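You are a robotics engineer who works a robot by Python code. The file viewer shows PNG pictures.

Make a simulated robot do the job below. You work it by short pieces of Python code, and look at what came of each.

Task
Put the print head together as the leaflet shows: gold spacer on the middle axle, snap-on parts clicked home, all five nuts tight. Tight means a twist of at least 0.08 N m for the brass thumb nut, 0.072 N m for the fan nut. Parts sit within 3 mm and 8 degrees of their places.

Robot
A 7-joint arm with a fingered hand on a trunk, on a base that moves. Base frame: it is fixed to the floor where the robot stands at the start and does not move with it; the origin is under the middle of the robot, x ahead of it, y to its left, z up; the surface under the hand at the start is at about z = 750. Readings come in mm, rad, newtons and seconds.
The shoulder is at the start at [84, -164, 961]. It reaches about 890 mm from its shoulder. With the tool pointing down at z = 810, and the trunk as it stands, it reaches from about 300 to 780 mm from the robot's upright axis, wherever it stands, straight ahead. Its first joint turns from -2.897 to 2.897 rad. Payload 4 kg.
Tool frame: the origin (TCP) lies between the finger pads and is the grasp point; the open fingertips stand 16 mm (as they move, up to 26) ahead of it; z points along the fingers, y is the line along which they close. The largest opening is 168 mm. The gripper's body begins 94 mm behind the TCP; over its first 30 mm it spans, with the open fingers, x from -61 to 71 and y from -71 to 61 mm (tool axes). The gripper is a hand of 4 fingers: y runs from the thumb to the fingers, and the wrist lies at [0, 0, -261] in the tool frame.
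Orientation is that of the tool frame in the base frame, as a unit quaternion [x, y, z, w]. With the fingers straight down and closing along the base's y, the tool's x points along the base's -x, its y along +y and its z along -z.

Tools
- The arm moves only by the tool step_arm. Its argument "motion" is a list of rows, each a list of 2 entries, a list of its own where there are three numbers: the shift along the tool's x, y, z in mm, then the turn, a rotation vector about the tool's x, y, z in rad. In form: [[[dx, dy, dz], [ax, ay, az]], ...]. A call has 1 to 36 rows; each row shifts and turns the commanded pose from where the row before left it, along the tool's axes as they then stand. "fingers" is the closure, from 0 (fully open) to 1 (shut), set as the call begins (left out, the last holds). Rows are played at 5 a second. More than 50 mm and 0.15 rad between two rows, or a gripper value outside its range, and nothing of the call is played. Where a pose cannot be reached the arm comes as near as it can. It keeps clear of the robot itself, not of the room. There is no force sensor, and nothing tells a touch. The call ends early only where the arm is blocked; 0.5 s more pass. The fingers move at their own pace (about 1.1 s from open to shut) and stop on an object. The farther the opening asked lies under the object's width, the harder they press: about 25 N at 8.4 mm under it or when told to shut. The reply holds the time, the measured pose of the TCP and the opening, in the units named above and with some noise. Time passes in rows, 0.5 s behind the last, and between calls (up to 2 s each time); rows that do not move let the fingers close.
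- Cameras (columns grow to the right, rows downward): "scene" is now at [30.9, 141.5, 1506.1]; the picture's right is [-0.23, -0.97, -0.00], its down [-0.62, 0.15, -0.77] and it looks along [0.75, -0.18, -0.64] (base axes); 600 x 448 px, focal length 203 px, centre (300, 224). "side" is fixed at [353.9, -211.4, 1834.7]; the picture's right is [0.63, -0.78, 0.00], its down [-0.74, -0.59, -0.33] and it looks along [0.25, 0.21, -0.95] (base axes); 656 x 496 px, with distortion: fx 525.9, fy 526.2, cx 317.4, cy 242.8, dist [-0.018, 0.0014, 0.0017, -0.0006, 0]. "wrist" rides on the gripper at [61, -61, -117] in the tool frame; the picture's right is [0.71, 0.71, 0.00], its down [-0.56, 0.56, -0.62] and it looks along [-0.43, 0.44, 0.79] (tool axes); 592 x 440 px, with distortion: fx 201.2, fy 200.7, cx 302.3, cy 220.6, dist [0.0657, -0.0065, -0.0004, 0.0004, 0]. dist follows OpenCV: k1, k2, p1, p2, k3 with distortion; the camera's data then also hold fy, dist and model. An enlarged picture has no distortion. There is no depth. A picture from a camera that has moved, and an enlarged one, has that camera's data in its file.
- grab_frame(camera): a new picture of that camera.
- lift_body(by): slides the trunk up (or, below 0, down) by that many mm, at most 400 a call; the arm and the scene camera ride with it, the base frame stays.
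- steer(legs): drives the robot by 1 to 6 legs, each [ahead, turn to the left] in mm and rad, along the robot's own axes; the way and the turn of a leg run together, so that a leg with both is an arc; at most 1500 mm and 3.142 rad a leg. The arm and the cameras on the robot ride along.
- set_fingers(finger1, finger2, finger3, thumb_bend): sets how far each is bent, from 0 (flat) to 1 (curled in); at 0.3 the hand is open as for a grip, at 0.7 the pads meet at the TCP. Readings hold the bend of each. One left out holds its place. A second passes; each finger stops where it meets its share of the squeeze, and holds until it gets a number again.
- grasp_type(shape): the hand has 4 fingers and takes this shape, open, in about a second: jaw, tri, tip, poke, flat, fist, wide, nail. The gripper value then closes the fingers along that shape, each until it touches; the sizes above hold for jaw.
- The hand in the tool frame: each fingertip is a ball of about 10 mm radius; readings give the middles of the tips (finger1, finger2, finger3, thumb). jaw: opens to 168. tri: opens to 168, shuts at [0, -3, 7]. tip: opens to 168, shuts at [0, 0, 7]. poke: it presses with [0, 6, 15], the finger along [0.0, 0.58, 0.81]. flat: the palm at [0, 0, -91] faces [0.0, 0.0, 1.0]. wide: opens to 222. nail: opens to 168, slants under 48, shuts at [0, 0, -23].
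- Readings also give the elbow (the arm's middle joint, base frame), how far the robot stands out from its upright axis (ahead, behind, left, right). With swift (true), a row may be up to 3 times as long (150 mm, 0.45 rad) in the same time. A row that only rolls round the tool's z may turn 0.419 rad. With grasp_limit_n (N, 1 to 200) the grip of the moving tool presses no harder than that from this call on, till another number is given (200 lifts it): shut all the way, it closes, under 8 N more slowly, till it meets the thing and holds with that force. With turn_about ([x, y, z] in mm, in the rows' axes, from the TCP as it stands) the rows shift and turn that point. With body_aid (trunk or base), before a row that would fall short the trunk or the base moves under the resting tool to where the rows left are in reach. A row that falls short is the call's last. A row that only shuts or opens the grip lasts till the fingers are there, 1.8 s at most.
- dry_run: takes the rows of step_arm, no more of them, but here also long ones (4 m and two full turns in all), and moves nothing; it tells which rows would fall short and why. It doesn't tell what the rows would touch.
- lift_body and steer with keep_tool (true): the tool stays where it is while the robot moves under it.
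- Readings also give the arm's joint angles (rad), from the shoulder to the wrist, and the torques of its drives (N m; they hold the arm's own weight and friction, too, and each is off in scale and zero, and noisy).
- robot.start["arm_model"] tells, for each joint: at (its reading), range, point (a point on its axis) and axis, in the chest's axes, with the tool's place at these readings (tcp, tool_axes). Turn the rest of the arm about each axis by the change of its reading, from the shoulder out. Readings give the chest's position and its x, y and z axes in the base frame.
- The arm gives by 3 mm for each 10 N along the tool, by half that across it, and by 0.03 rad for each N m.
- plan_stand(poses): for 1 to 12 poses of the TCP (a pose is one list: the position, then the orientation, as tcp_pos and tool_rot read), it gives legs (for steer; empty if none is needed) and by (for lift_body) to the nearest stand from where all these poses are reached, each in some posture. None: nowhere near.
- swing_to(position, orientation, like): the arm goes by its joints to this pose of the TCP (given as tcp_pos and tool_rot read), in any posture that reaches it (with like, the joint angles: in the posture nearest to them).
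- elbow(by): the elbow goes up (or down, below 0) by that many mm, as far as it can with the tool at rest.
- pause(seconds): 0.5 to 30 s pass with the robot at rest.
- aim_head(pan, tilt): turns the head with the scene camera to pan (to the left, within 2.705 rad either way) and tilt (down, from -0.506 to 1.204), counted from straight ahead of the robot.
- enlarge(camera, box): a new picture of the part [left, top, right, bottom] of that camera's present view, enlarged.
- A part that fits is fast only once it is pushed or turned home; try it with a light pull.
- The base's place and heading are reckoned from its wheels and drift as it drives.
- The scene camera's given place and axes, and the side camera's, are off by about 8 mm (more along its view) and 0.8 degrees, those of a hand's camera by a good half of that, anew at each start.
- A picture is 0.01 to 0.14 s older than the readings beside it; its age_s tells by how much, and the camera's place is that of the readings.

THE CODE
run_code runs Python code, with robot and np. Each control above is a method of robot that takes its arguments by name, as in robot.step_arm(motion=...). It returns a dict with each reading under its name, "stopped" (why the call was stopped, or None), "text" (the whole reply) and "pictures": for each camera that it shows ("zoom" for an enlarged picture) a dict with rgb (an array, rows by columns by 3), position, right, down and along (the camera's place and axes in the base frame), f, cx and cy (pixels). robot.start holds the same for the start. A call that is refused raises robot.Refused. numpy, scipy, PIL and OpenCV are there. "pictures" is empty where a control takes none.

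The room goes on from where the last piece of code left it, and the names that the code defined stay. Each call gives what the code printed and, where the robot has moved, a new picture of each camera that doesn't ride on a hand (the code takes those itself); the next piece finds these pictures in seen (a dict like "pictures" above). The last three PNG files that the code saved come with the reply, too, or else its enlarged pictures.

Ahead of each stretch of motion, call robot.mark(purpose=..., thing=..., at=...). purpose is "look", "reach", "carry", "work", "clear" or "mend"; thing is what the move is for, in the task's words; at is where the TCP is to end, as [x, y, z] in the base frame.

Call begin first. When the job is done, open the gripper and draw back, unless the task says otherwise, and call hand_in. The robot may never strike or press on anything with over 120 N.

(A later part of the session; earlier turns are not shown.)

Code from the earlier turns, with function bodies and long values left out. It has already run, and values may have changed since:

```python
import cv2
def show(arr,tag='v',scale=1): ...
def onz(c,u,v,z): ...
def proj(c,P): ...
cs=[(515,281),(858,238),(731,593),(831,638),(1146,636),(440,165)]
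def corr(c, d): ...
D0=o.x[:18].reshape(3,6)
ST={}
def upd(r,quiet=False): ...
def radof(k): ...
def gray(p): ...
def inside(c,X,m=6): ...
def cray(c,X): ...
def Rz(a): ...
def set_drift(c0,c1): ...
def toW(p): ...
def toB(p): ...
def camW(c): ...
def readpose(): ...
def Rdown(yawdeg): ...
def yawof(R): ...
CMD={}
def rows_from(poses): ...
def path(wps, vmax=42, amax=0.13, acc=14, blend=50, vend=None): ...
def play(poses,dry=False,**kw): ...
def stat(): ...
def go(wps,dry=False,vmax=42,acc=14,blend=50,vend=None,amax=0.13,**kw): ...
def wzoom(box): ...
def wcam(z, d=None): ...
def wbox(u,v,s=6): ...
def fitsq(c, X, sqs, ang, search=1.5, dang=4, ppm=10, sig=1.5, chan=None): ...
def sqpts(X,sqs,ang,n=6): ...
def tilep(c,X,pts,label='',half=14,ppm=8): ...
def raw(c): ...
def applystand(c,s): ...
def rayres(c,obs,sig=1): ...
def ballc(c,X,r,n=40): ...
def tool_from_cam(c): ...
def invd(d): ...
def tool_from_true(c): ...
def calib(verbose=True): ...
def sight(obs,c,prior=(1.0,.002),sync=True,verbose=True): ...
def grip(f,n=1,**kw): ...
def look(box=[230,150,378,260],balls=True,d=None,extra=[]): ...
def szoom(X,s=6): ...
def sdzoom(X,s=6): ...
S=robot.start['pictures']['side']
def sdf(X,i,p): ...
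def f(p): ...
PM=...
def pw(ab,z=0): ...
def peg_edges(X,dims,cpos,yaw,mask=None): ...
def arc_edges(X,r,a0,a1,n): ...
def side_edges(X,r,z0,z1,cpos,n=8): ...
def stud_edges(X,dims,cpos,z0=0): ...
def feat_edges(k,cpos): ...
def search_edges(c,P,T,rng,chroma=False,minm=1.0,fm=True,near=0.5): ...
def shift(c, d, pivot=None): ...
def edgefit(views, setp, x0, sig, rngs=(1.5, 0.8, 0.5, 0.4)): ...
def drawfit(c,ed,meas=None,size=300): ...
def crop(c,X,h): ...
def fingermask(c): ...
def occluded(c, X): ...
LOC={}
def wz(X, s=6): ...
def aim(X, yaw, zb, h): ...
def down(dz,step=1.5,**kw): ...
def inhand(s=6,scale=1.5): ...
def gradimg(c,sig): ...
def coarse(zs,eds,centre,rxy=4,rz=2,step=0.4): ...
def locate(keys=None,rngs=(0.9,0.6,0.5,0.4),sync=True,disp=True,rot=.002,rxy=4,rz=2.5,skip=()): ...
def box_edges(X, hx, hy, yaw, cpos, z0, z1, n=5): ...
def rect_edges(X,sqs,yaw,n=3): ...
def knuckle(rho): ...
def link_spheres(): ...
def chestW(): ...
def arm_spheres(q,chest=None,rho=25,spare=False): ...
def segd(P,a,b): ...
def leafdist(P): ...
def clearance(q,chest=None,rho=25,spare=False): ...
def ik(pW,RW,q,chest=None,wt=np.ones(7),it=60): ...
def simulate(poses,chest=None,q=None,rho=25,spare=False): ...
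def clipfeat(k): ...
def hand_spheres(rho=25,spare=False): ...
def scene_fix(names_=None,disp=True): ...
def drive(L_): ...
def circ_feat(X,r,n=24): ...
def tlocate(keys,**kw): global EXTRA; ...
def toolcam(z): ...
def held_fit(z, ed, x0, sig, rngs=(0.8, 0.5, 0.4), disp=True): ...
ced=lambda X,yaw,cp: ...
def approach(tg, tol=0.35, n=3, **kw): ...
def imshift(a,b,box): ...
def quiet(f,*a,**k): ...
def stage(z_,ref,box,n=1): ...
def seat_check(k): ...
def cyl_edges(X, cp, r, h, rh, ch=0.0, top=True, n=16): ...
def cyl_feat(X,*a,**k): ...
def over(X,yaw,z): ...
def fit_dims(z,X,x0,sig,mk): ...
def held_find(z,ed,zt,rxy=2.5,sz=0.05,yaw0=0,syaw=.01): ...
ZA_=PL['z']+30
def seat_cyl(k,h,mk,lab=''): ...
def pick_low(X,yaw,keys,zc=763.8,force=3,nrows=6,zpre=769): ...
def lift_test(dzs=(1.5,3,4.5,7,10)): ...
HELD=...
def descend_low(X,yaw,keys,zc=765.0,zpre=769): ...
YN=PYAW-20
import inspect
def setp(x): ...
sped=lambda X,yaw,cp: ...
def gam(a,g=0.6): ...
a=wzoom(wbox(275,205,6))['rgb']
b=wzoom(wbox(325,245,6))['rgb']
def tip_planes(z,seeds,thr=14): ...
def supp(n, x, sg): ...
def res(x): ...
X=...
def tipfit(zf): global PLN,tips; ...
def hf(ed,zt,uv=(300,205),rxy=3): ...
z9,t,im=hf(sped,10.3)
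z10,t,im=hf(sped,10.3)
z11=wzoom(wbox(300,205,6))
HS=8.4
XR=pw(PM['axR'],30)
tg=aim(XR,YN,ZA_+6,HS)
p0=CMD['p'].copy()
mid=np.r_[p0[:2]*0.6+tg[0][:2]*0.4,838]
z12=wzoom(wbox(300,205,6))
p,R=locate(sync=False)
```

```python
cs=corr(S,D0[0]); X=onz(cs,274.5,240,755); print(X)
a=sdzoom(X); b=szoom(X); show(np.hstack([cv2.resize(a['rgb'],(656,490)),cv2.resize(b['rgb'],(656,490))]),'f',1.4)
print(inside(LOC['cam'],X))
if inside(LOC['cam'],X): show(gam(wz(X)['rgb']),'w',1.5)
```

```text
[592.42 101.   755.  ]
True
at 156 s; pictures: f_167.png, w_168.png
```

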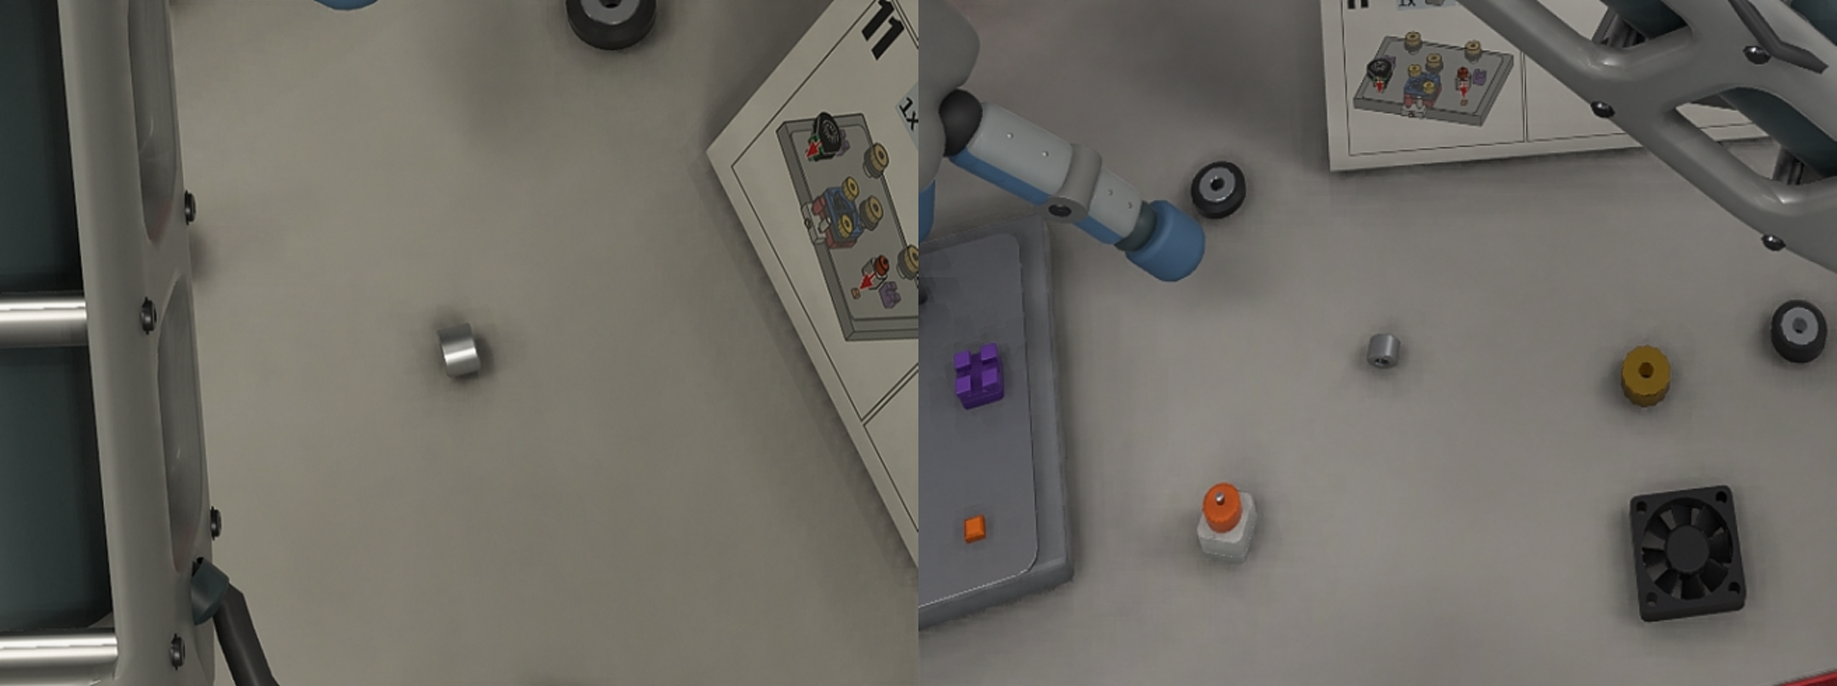

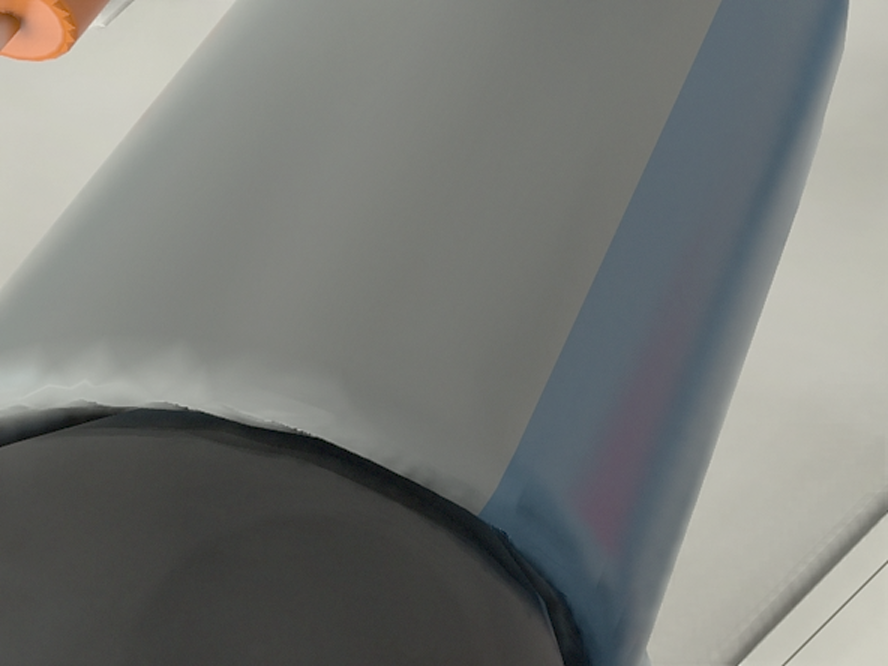

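```python
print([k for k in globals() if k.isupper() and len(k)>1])
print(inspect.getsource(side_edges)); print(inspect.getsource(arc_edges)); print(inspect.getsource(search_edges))
b=szoom(pw((0,-30),0),4); im=b['rgb'].copy()
for a0,a1,b0,b1,zz,col in ((-85,65,-85,85,0,(255,0,0)),(-95,75,-95,95,-25,(0,255,0))):
    P=np.array([pw(q,zz) for q in ((a0,b0),(a1,b0),(a1,b1),(a0,b1))]); cv2.polylines(im,[proj(b,P).astype(np.int32)],True,col,1)
show(gam(im),'p',2.5)
```

```text
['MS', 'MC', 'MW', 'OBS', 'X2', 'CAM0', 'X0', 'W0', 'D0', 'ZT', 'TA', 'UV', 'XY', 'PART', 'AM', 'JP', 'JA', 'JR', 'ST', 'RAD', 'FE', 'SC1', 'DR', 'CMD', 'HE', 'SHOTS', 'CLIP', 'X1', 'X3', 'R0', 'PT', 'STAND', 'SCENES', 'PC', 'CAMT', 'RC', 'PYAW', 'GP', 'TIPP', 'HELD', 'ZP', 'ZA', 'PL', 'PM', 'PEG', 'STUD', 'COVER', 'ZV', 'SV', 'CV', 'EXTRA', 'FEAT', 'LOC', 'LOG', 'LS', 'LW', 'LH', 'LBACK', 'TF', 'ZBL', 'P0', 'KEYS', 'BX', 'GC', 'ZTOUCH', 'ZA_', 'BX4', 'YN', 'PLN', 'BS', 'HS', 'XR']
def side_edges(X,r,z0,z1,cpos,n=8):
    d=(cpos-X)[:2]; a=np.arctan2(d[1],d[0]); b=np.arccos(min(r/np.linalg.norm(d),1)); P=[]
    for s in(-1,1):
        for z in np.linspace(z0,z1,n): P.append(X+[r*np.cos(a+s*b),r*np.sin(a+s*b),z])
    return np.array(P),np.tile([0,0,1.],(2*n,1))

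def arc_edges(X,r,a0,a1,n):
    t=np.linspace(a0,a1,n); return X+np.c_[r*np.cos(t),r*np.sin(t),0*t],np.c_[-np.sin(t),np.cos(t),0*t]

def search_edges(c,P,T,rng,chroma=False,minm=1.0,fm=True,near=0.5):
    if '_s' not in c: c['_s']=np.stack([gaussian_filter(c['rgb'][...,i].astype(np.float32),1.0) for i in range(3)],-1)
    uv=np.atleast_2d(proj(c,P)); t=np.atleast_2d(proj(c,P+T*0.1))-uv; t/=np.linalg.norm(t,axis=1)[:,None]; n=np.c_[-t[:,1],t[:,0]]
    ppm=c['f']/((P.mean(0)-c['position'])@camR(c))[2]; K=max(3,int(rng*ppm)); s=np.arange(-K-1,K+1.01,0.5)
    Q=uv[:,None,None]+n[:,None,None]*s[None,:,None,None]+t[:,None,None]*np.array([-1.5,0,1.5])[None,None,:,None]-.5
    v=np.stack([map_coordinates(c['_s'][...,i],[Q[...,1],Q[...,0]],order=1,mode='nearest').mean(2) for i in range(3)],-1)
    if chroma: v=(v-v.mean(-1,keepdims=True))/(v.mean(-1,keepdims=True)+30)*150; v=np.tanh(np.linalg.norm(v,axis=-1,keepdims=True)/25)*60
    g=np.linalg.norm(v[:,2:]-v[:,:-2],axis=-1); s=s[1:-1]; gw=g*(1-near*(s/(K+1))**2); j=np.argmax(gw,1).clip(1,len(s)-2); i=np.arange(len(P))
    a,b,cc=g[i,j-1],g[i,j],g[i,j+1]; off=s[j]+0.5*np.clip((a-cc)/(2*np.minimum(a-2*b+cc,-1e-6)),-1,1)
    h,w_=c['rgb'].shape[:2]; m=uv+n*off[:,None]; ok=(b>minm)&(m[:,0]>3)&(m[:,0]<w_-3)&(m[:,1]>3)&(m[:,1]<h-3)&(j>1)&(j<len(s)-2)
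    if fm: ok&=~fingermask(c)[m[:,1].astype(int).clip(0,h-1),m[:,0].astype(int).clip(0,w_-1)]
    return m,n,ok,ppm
at 156 s; pictures: p_169.png
```

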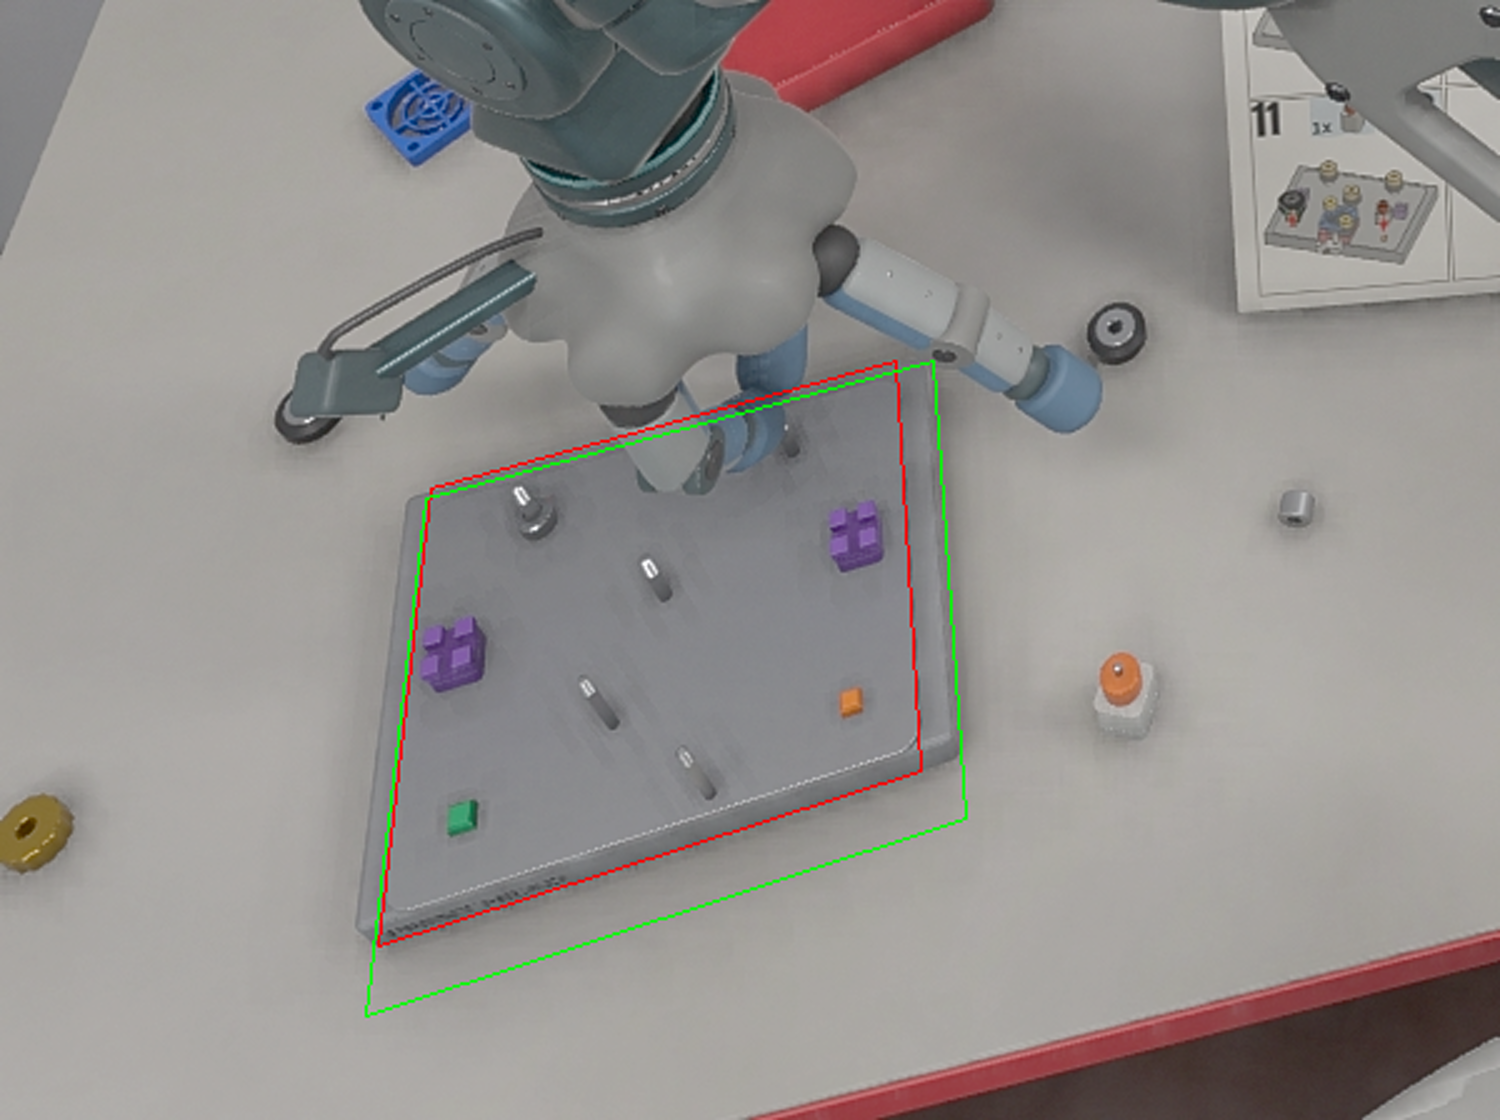

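```python
s2=np.array([592.4,101.,755.3]); YS=-42.
robot.mark(purpose='mend',thing='second grey spacer',at=list(toB(np.r_[s2[:2],768])))
CMD['p']=LOC['p'].copy()
tg=over(s2,YS,786)
go([(np.r_[tg[0][:2]+[12,16],830],YS),tg],fingers=0.77,grasp_limit_n=25,blend=30,vend=5)
w=robot.grab_frame(camera='wrist')['pictures']['wrist']; z=wzoom(wbox(300,196,6)); show(np.hstack([gam(w['rgb']),gam(z['rgb'])[:440]]),'w',1.6)
```

```text
t 158.5 read-cmd [0.99 0.41 0.56] [ 0.05 -0.01 -0.13] cmd [592.63 100.66 786.  ] -42.0 w 38.6 tips [-0.3, 28.9, 6.1] [0.3, -28.2, 7.0] 
 q [0.616, -1.506, 0.56, 2.199, 0.0, 0.384, 1.299] tau [-0.07, -0.04, -11.11, -2.78, -0.01, -0.09, -0.01] chest z 1097.7
at 159 s; pictures: scene, side, w_170.png
```

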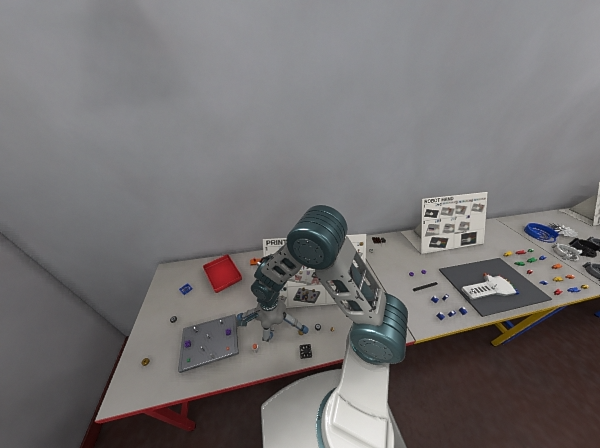

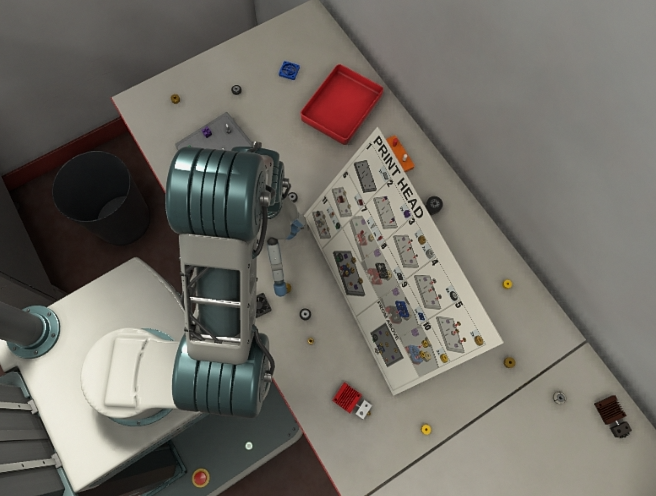

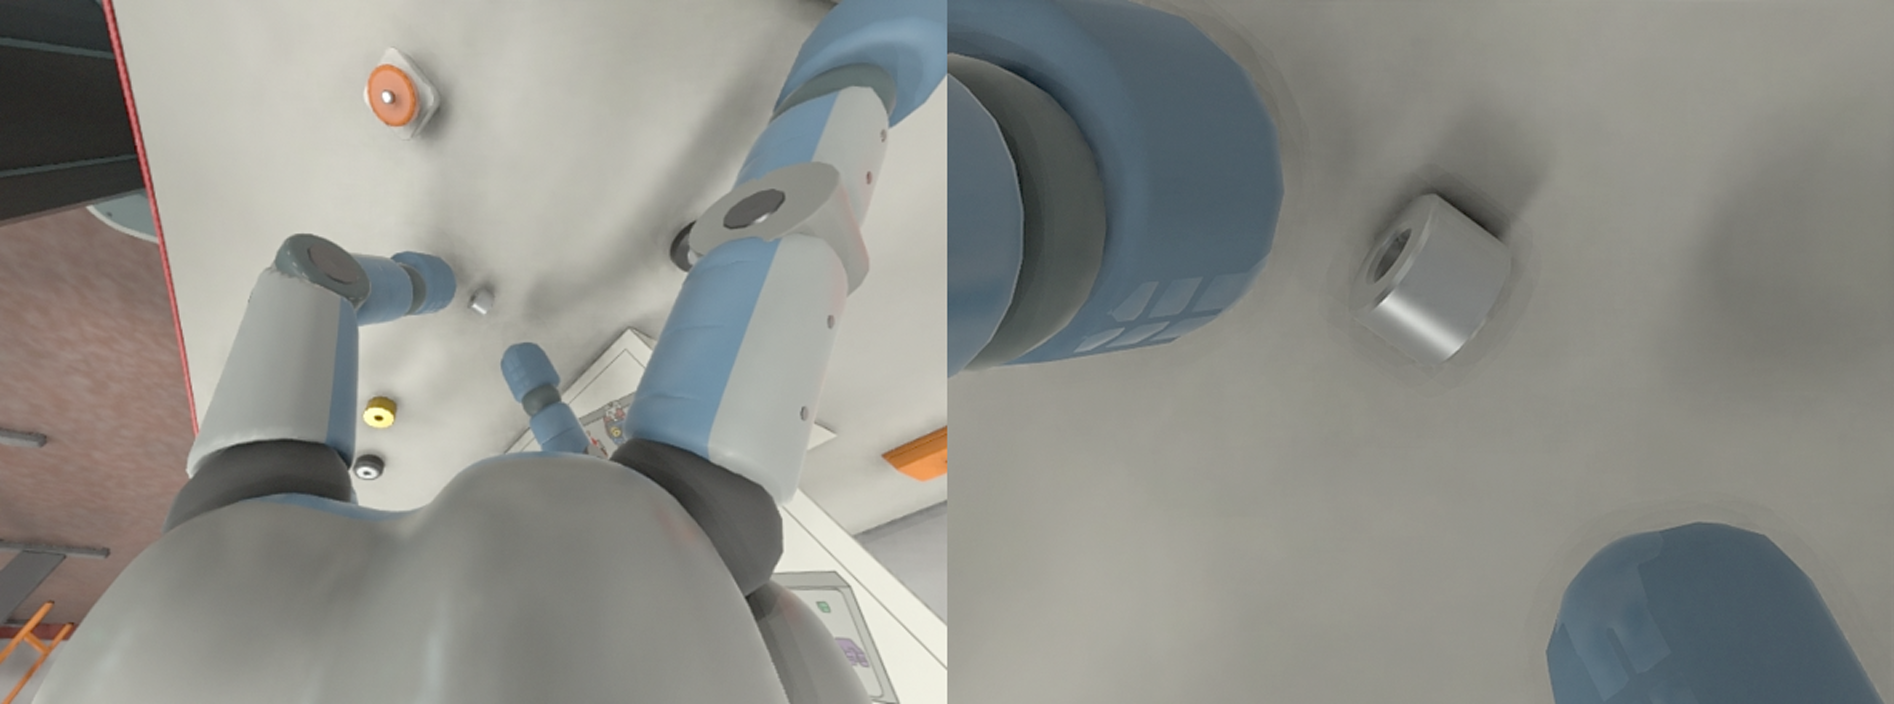

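```python
def lying_edges(X,yaw,cp,r=6.5,Lh=4.2,rh=3.4):
    a=np.array([np.cos(np.radians(yaw)),np.sin(np.radians(yaw)),0]); d=cp-X
    if d@a<0: a=-a
    e1=d-(d@a)*a; D=np.linalg.norm(e1); e1/=D; e2=np.cross(a,e1); P=[];T=[]
    def arc(c,rr,ts):
        for t in ts: P.append(c+rr*(np.cos(t)*e1+np.sin(t)*e2)); T.append(-np.sin(t)*e1+np.cos(t)*e2)
    arc(X+a*Lh,rh,np.linspace(0,2*np.pi,12,endpoint=False)); arc(X+a*(Lh-.2),r-.3,np.linspace(np.pi-1.2,np.pi+1.2,9)); arc(X-a*(Lh-.2),r-.3,np.linspace(-1.2,1.2,9))
    b=np.arccos(r/D)
    for s in(-1,1):
        for l in np.linspace(-Lh+1,Lh-1,6): P.append(X+a*l+r*(np.cos(b)*e1+s*np.sin(b)*e2)); T.append(a)
    return np.array(P),np.array(T),np.ones(len(P),bool)
def fit_lying(X0,yaw0,uv=(300,196)):
    z=wcam(wzoom(wbox(*uv,6))); c0=coarse([z],[lambda cp:lying_edges(X0,yaw0,cp)],np.zeros(3),4,0,0.3); st_={}
    def setp(x): st_['x']=x
    e=lambda cp:lying_edges(np.r_[st_['x'][:2],X0[2]],st_['x'][2],cp,st_['x'][3],st_['x'][4])
    x,s,meas=edgefit([((lambda x:z),e,False)],setp,np.r_[(X0-c0)[:2],yaw0,6.5,4.2],np.array([1,1,8,.2,.3]),rngs=(.9,.6,.4,.3))
    print(x,np.sqrt(np.mean(s.fun**2))); show(gam(drawfit(z,e,meas[0],500)),'f'); return x
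x=fit_lying(s2,-42); p,R=readpose(); print(p,R.T@(np.r_[x[:2],755.3]-p))
```

```text
[592.98 104.99 -35.46   6.36   4.32] 1.1544155588379574
[593.62 101.07 786.56] [ 2.45 -3.1  31.27]
at 159 s; pictures: f_171.png
```

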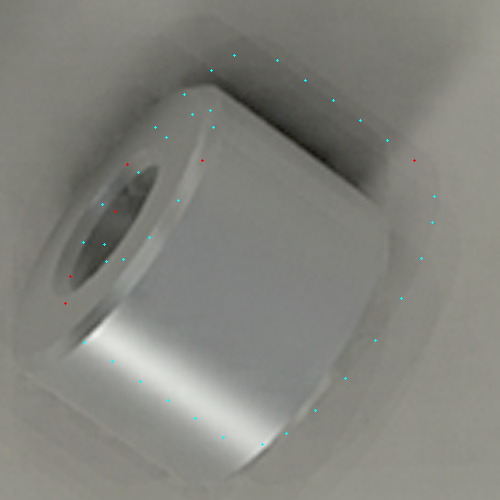

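```python
def fit_lying(X0,yaw0,uv=(300,196),cr=0):
    z=wcam(wzoom(wbox(*uv,6))); c0=coarse([z],[lambda cp:lying_edges(X0,yaw0,cp)],np.zeros(3),cr,0,0.3) if cr else np.zeros(3); st_={}
    def setp(x): st_['x']=x
    e=lambda cp:lying_edges(np.r_[st_['x'][:2],X0[2]],st_['x'][2],cp,st_['x'][3],st_['x'][4])
    x,s,meas=edgefit([((lambda x:z),e,False)],setp,np.r_[(X0-c0)[:2],yaw0,6.5,4.2],np.array([1,1,8,.2,.3]),rngs=(.7,.5,.4,.3))
    print(x,np.sqrt(np.mean(s.fun**2))); show(gam(drawfit(z,e,meas[0],500)),'f'); return x
x=fit_lying(p+R@np.array([0.3,-2.65,31.27]),-42); print(R.T@(np.r_[x[:2],755.3]-p))
```

```text
[591.46 103.14 -46.7    6.66   4.11] 1.1067885379869982
[ 0.06 -2.98 31.26]
at 159 s; pictures: f_172.png
```

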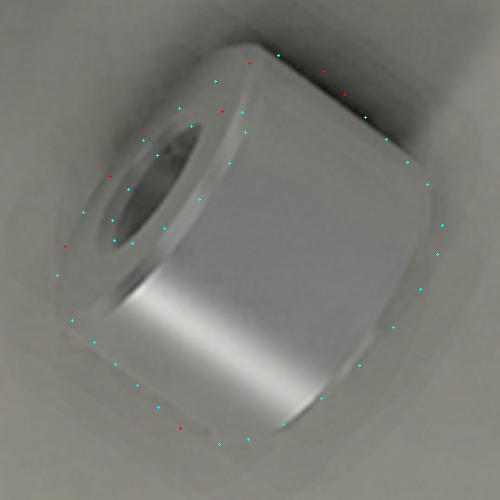

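```python
z=wcam(wzoom(wbox(300,196,6)))
A=onz(z,277.5,159.4,755.3); B=onz(z,331.3,194.4,755.3); d=B-A; print(A,B,np.linalg.norm(d),np.degrees(np.arctan2(d[1],d[0])))
x=fit_lying((A+B)/2,np.degrees(np.arctan2(d[1],d[0]))); print(R.T@(np.r_[x[:2],755.3]-p))
```

```text
[587.75 105.73 755.3 ] [595.6  100.55 755.3 ] 9.404815934041434 -33.450498405108284
[591.38 103.12 -37.07   6.51   4.05] 0.9345371446390047
[-0.01 -3.02 31.26]
at 159 s; pictures: f_173.png
```

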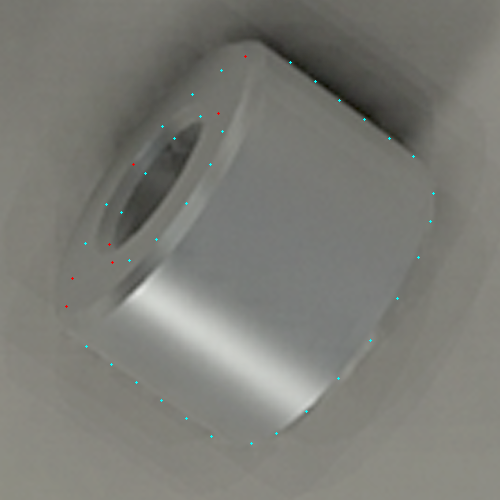

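```python
YS=-35.; s2=np.array([591.4,103.1,755.3]); ay=Rdown(YS)[:,1]
CMD['p']=0.7*readpose()[0]+0.3*CMD['p']
def at(s,z_): return np.r_[(s2+ay*(s+15.9))[:2],z_]   # s: thumb's surface past the near face
go([(at(-5,777),YS),(at(-3.5,768.2),YS)],vmax=8,acc=6,blend=5,vend=3)
p,R=readpose(); x=fit_lying(s2,YS,uv=(290,196)); print(p,R.T@(np.r_[x[:2],755.3]-p))
show(gam(wzoom(wbox(295,200,5))['rgb']),'h',1.5)
```

```text
t 159.6 read-cmd [-1.12  0.61  0.06] [-0.05  0.19 -0.16] cmd [601.56  95.99 768.2 ] -35.0 w 38.6 tips [-0.3, 28.9, 6.1] [0.3, -28.2, 7.0] 
 q [0.613, -1.475, 0.63, 2.168, 0.0, 0.346, 1.15] tau [-0.5, -0.25, -11.39, -2.56, 0.05, -0.05, 0.06] chest z 1097.7
[591.25 102.69 -34.15   6.46   4.19] 0.8012822956719593
[600.43  96.59 768.26] [ -0.27 -10.99  12.99]
at 160 s; pictures: scene, side, f_174.png, h_175.png
```

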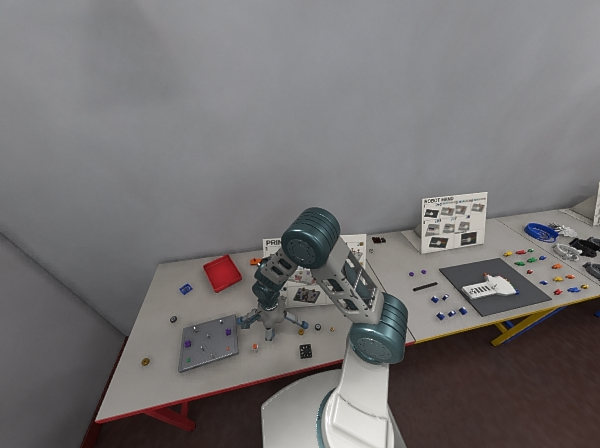

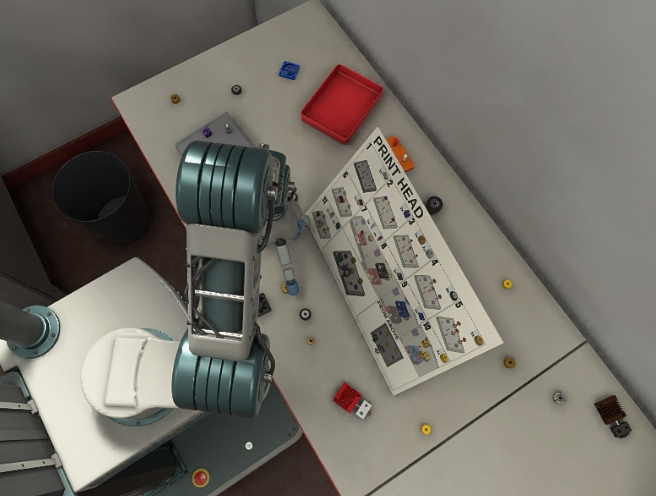

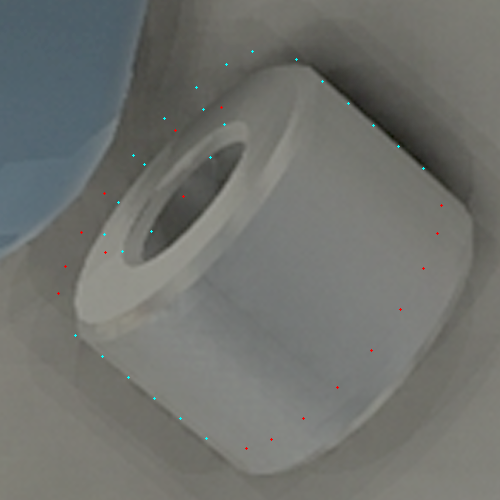

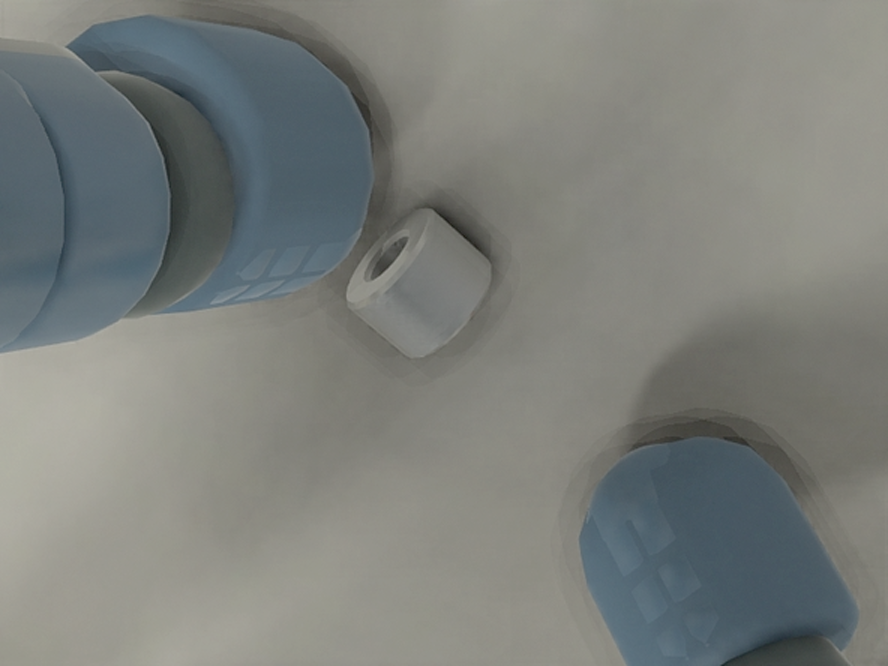

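```python
p0=CMD['p']+Rdown(YS)@np.array([-0.2,0,0])
prof=[(-3.4,0),(-1.0,0),(1,1.3),(3,2.6),(5,3.5),(7,4.0),(9,4.2),(11.3,4.2)]
play([(p0+ay*(6.1+s_)+[0,0,dz],CMD['R']) for s_,dz in prof]); stat()
show(gam(wzoom(wbox(295,200,5))['rgb']),'h',1.5)
```

```text
t 161.5 read-cmd [-0.95  0.57 -0.45] [-0.05  0.19 -0.26] cmd [615.7   85.84 772.4 ] -35.0 w 38.6 tips [-0.3, 28.9, 6.1] [0.3, -28.2, 7.0] 
 q [0.618, -1.433, 0.632, 2.138, 0.0, 0.374, 1.103] tau [0.14, 0.16, -11.59, -2.89, -0.01, 0.04, 0.0] chest z 1097.7
at 162 s; pictures: scene, side, h_176.png
```

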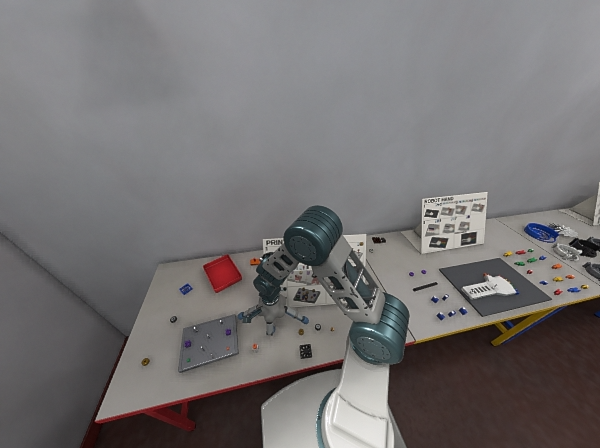

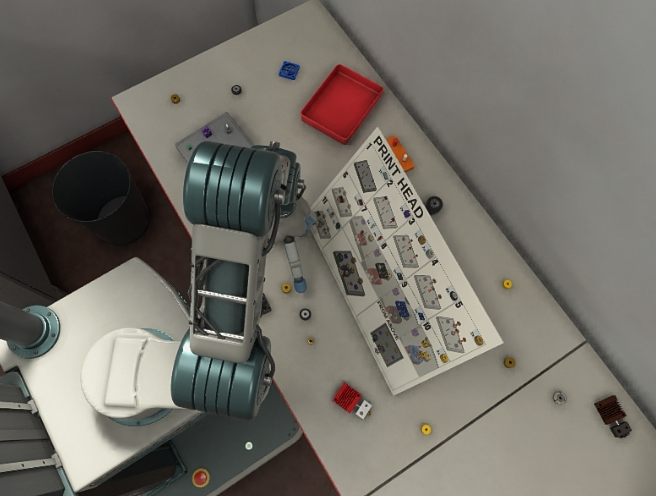

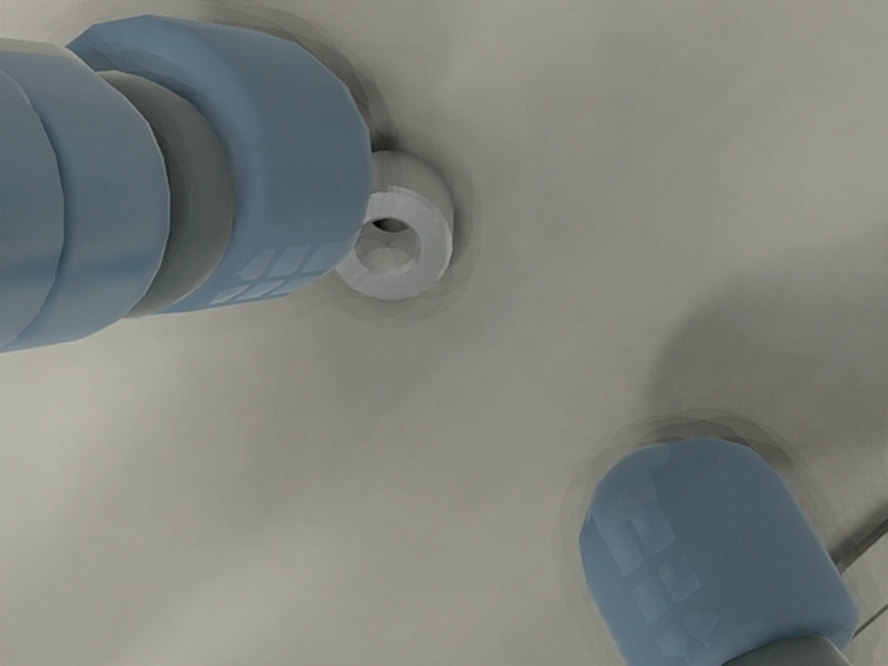

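```python
sped=lambda X,yaw,cp: cyl_edges(X,cp,6.5,8.9,3.4,0.5)
z=wzoom(wbox(290,195,6)); tc=toolcam(z)
def hfind(z,ed,t0,rxy=3,sz=.05,yaw0=0,syaw=.01):
    tc=toolcam(z); X=Rdown(0)@np.array(t0,float)
    c0=coarse([tc],[lambda cp:ed(X,yaw0,cp)],np.zeros(3),rxy,0,0.25) if rxy else 0
    return held_fit(z,ed,np.r_[X-c0,yaw0],[1,1,sz,syaw],rngs=(.5,.4,.3))
t,_,im=hfind(z,sped,(-0.3,-15.5,14.2)); show(gam(im),'f')
s2=CMD['p']+Rdown(YS)@t; print(s2)
tg=over(s2,YS,767.6)
go([(np.r_[tg[0][:2],771],YS),tg],vmax=7,acc=5,blend=3,vend=2.5)
play([(tg[0],CMD['R'])],fingers=0.87); 
z,t,im=hf(sped,10.5); print(readpose()[0],ST['fingertips'],ST['joint torques']); show(np.hstack([gam(z['rgb']),gam(im[:444])]),'h',1.3)
```

```text
held (tool frame) [  0.66 -15.2   14.2 ] yaw 0.0 n 34 rms 0.78
[603.63  95.1  758.2 ]
t 162.6 read-cmd [ 0.84  1.31 -0.54] [-0.15  0.14 -0.26] cmd [603.9   94.79 767.6 ] -35.0 w 38.8 tips [0.6, 28.5, 6.1] [0.3, -28.2, 7.0] 
 q [0.606, -1.463, 0.639, 2.162, 0.0, 0.342, 1.145] tau [-0.82, 0.27, -10.91, -2.95, -0.16, -0.07, 0.05] chest z 1097.7
held (tool frame) [-1.92 -0.39 10.5 ] yaw 0.0 n 46 rms 0.65
[604.73  96.3  766.86] [[123.9, 0.5, -13.1], [-0.8, 20.1, 6.2], [-124.0, -0.1, -13.2], [-0.3, -19.2, 5.5]] [-0.17, 0.02, -11.18, -2.81, 0.0, -0.06, 0.02]
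at 163 s; pictures: scene, side, f_177.png, h_178.png
```

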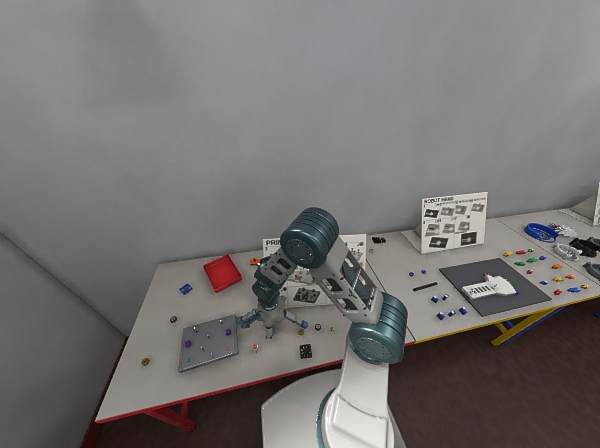

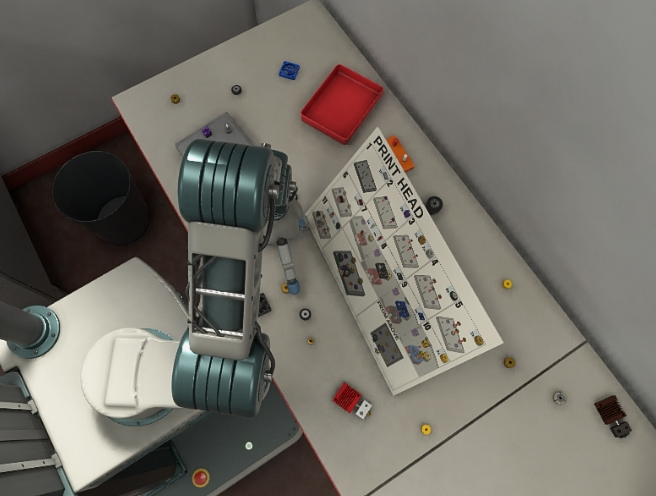

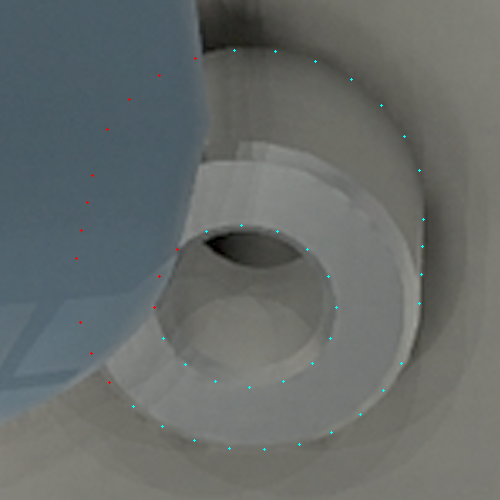

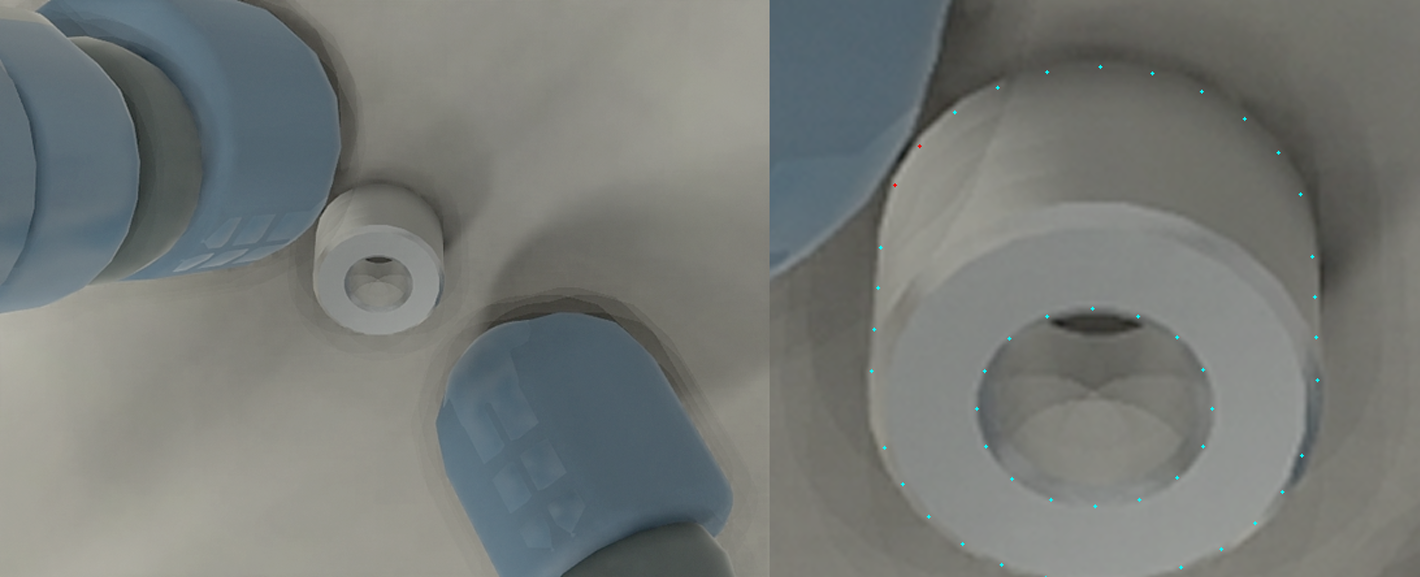

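```python
p=CMD['p']+Rdown(YS)@np.array([-1.8,-0.1,0])
play([(np.r_[p[:2],767.6],CMD['R']),(np.r_[p[:2],766.9],CMD['R']),(np.r_[p[:2],766.2],CMD['R'])]); stat()
z8,t,im=hf(sped,9.8)
play([(CMD['p'],CMD['R'])]*6,fingers=1.0,grasp_limit_n=4); stat(); print(ST['fingertips'],readpose()[0])
z9,t,im=hf(sped,9.8); show(np.hstack([gam(z8['rgb']),gam(z9['rgb']),gam(im[:444])]),'h')
```

```text
t 164.3 read-cmd [-1.15  0.92  0.36] [ 0.26 -0.16 -0.05] cmd [602.78  93.37 766.2 ] -35.0 w 22.5 tips [-0.4, 20.8, 7.0] [-0.2, -21.0, 7.1] 
 q [0.611, -1.468, 0.635, 2.173, 0.0, 0.332, 1.143] tau [0.32, -0.14, -10.2, -1.67, 0.1, 0.18, 0.01] chest z 1097.7
held (tool frame) [ 0.41 -3.6   9.8 ] yaw 0.0 n 42 rms 0.57
t 166.0 read-cmd [-0.05  0.32  0.96] [ 0.11 -0.11 -0.16] cmd [602.78  93.37 766.2 ] -35.0 w 5.1 tips [0.2, 14.4, 7.5] [-0.1, -11.9, 7.4] 
 q [0.611, -1.466, 0.634, 2.171, 0.002, 0.335, 1.141] tau [-0.57, 0.03, -9.13, -2.25, -0.21, -0.06, 0.0] chest z 1097.7
[[107.9, -0.4, -0.3], [0.2, 14.4, 7.5], [-108.8, 0.1, -0.6], [-0.1, -11.9, 7.4]] [602.74  93.7  767.16]
held (tool frame) [0.98 0.16 9.8 ] yaw 0.0 n 21 rms 0.33
at 166 s; pictures: scene, side, h_179.png
```

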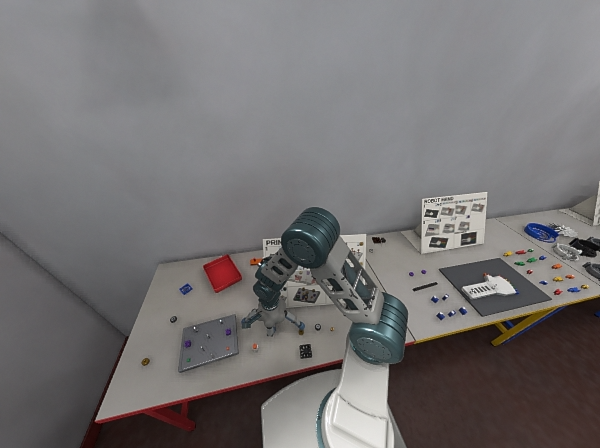

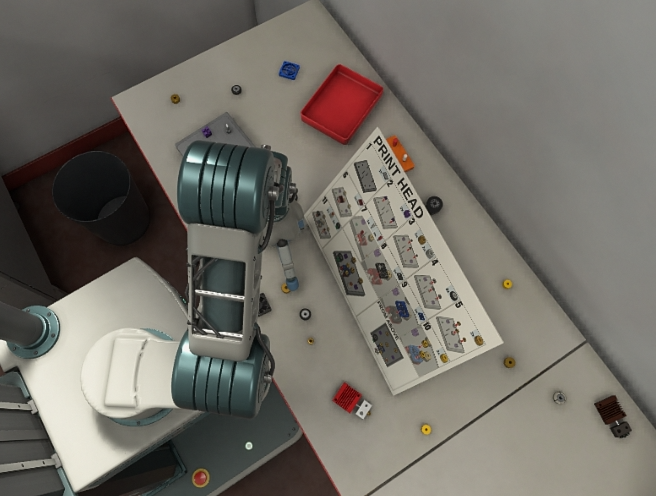

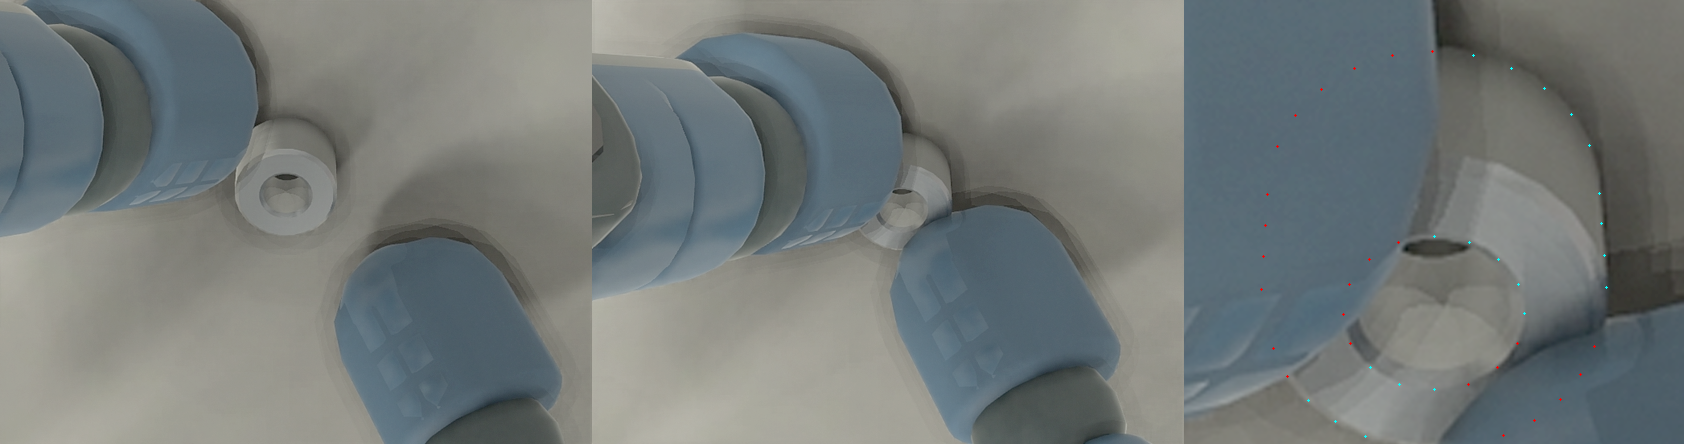

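```python
robot.mark(purpose='carry',thing='second grey spacer',at=list(toB(aim(XR,YS,ZA_-8,9)[0])))
BT=(170,20,290,120); BF=(340,195,450,300); BS=(312,160,345,215)
def slip(a,b,bs=None):
    print('part',imshift(a,b,bs or BS),'thumb',imshift(a,b,BT)[0],'f2',imshift(a,b,BF)[0],'tips',ST['fingertips'],'w',ST['grip_width'])
play([(np.r_[CMD['p'][:2],z_],CMD['R']) for z_ in (767.4,768.6,769.8,771.2,773)]); stat()
z10,t,im=hf(sped,10.3); slip(z9,z10); show(np.hstack([gam(z9['rgb']),gam(z10['rgb']),gam(im[:444])]),'h')
```

```text
t 167.5 read-cmd [-2.24 -1.58 -0.34] [-0.05 -0.06 -0.26] cmd [602.78  93.37 773.  ] -35.0 w 3.3 tips [-0.8, 8.4, 5.0] [-0.1, -7.5, 6.2] 
 q [0.613, -1.466, 0.614, 2.178, 0.0, 0.347, 1.141] tau [-0.28, -0.15, -10.8, -2.64, -0.02, -0.04, 0.02] chest z 1097.7
held (tool frame) [ 3.01 -1.25 10.3 ] yaw 0.0 n 8 rms 0.48
part (array([  7.2 , -17.12], dtype=float32), 0.35785025358200073) thumb [ 22.52 -57.2 ] f2 [-14.51 -12.6 ] tips [[111.2, -0.7, -1.9], [-0.8, 8.4, 5.0], [-109.7, 0.4, -2.6], [-0.1, -7.5, 6.2]] w 3.3
at 168 s; pictures: scene, side, h_180.png
```

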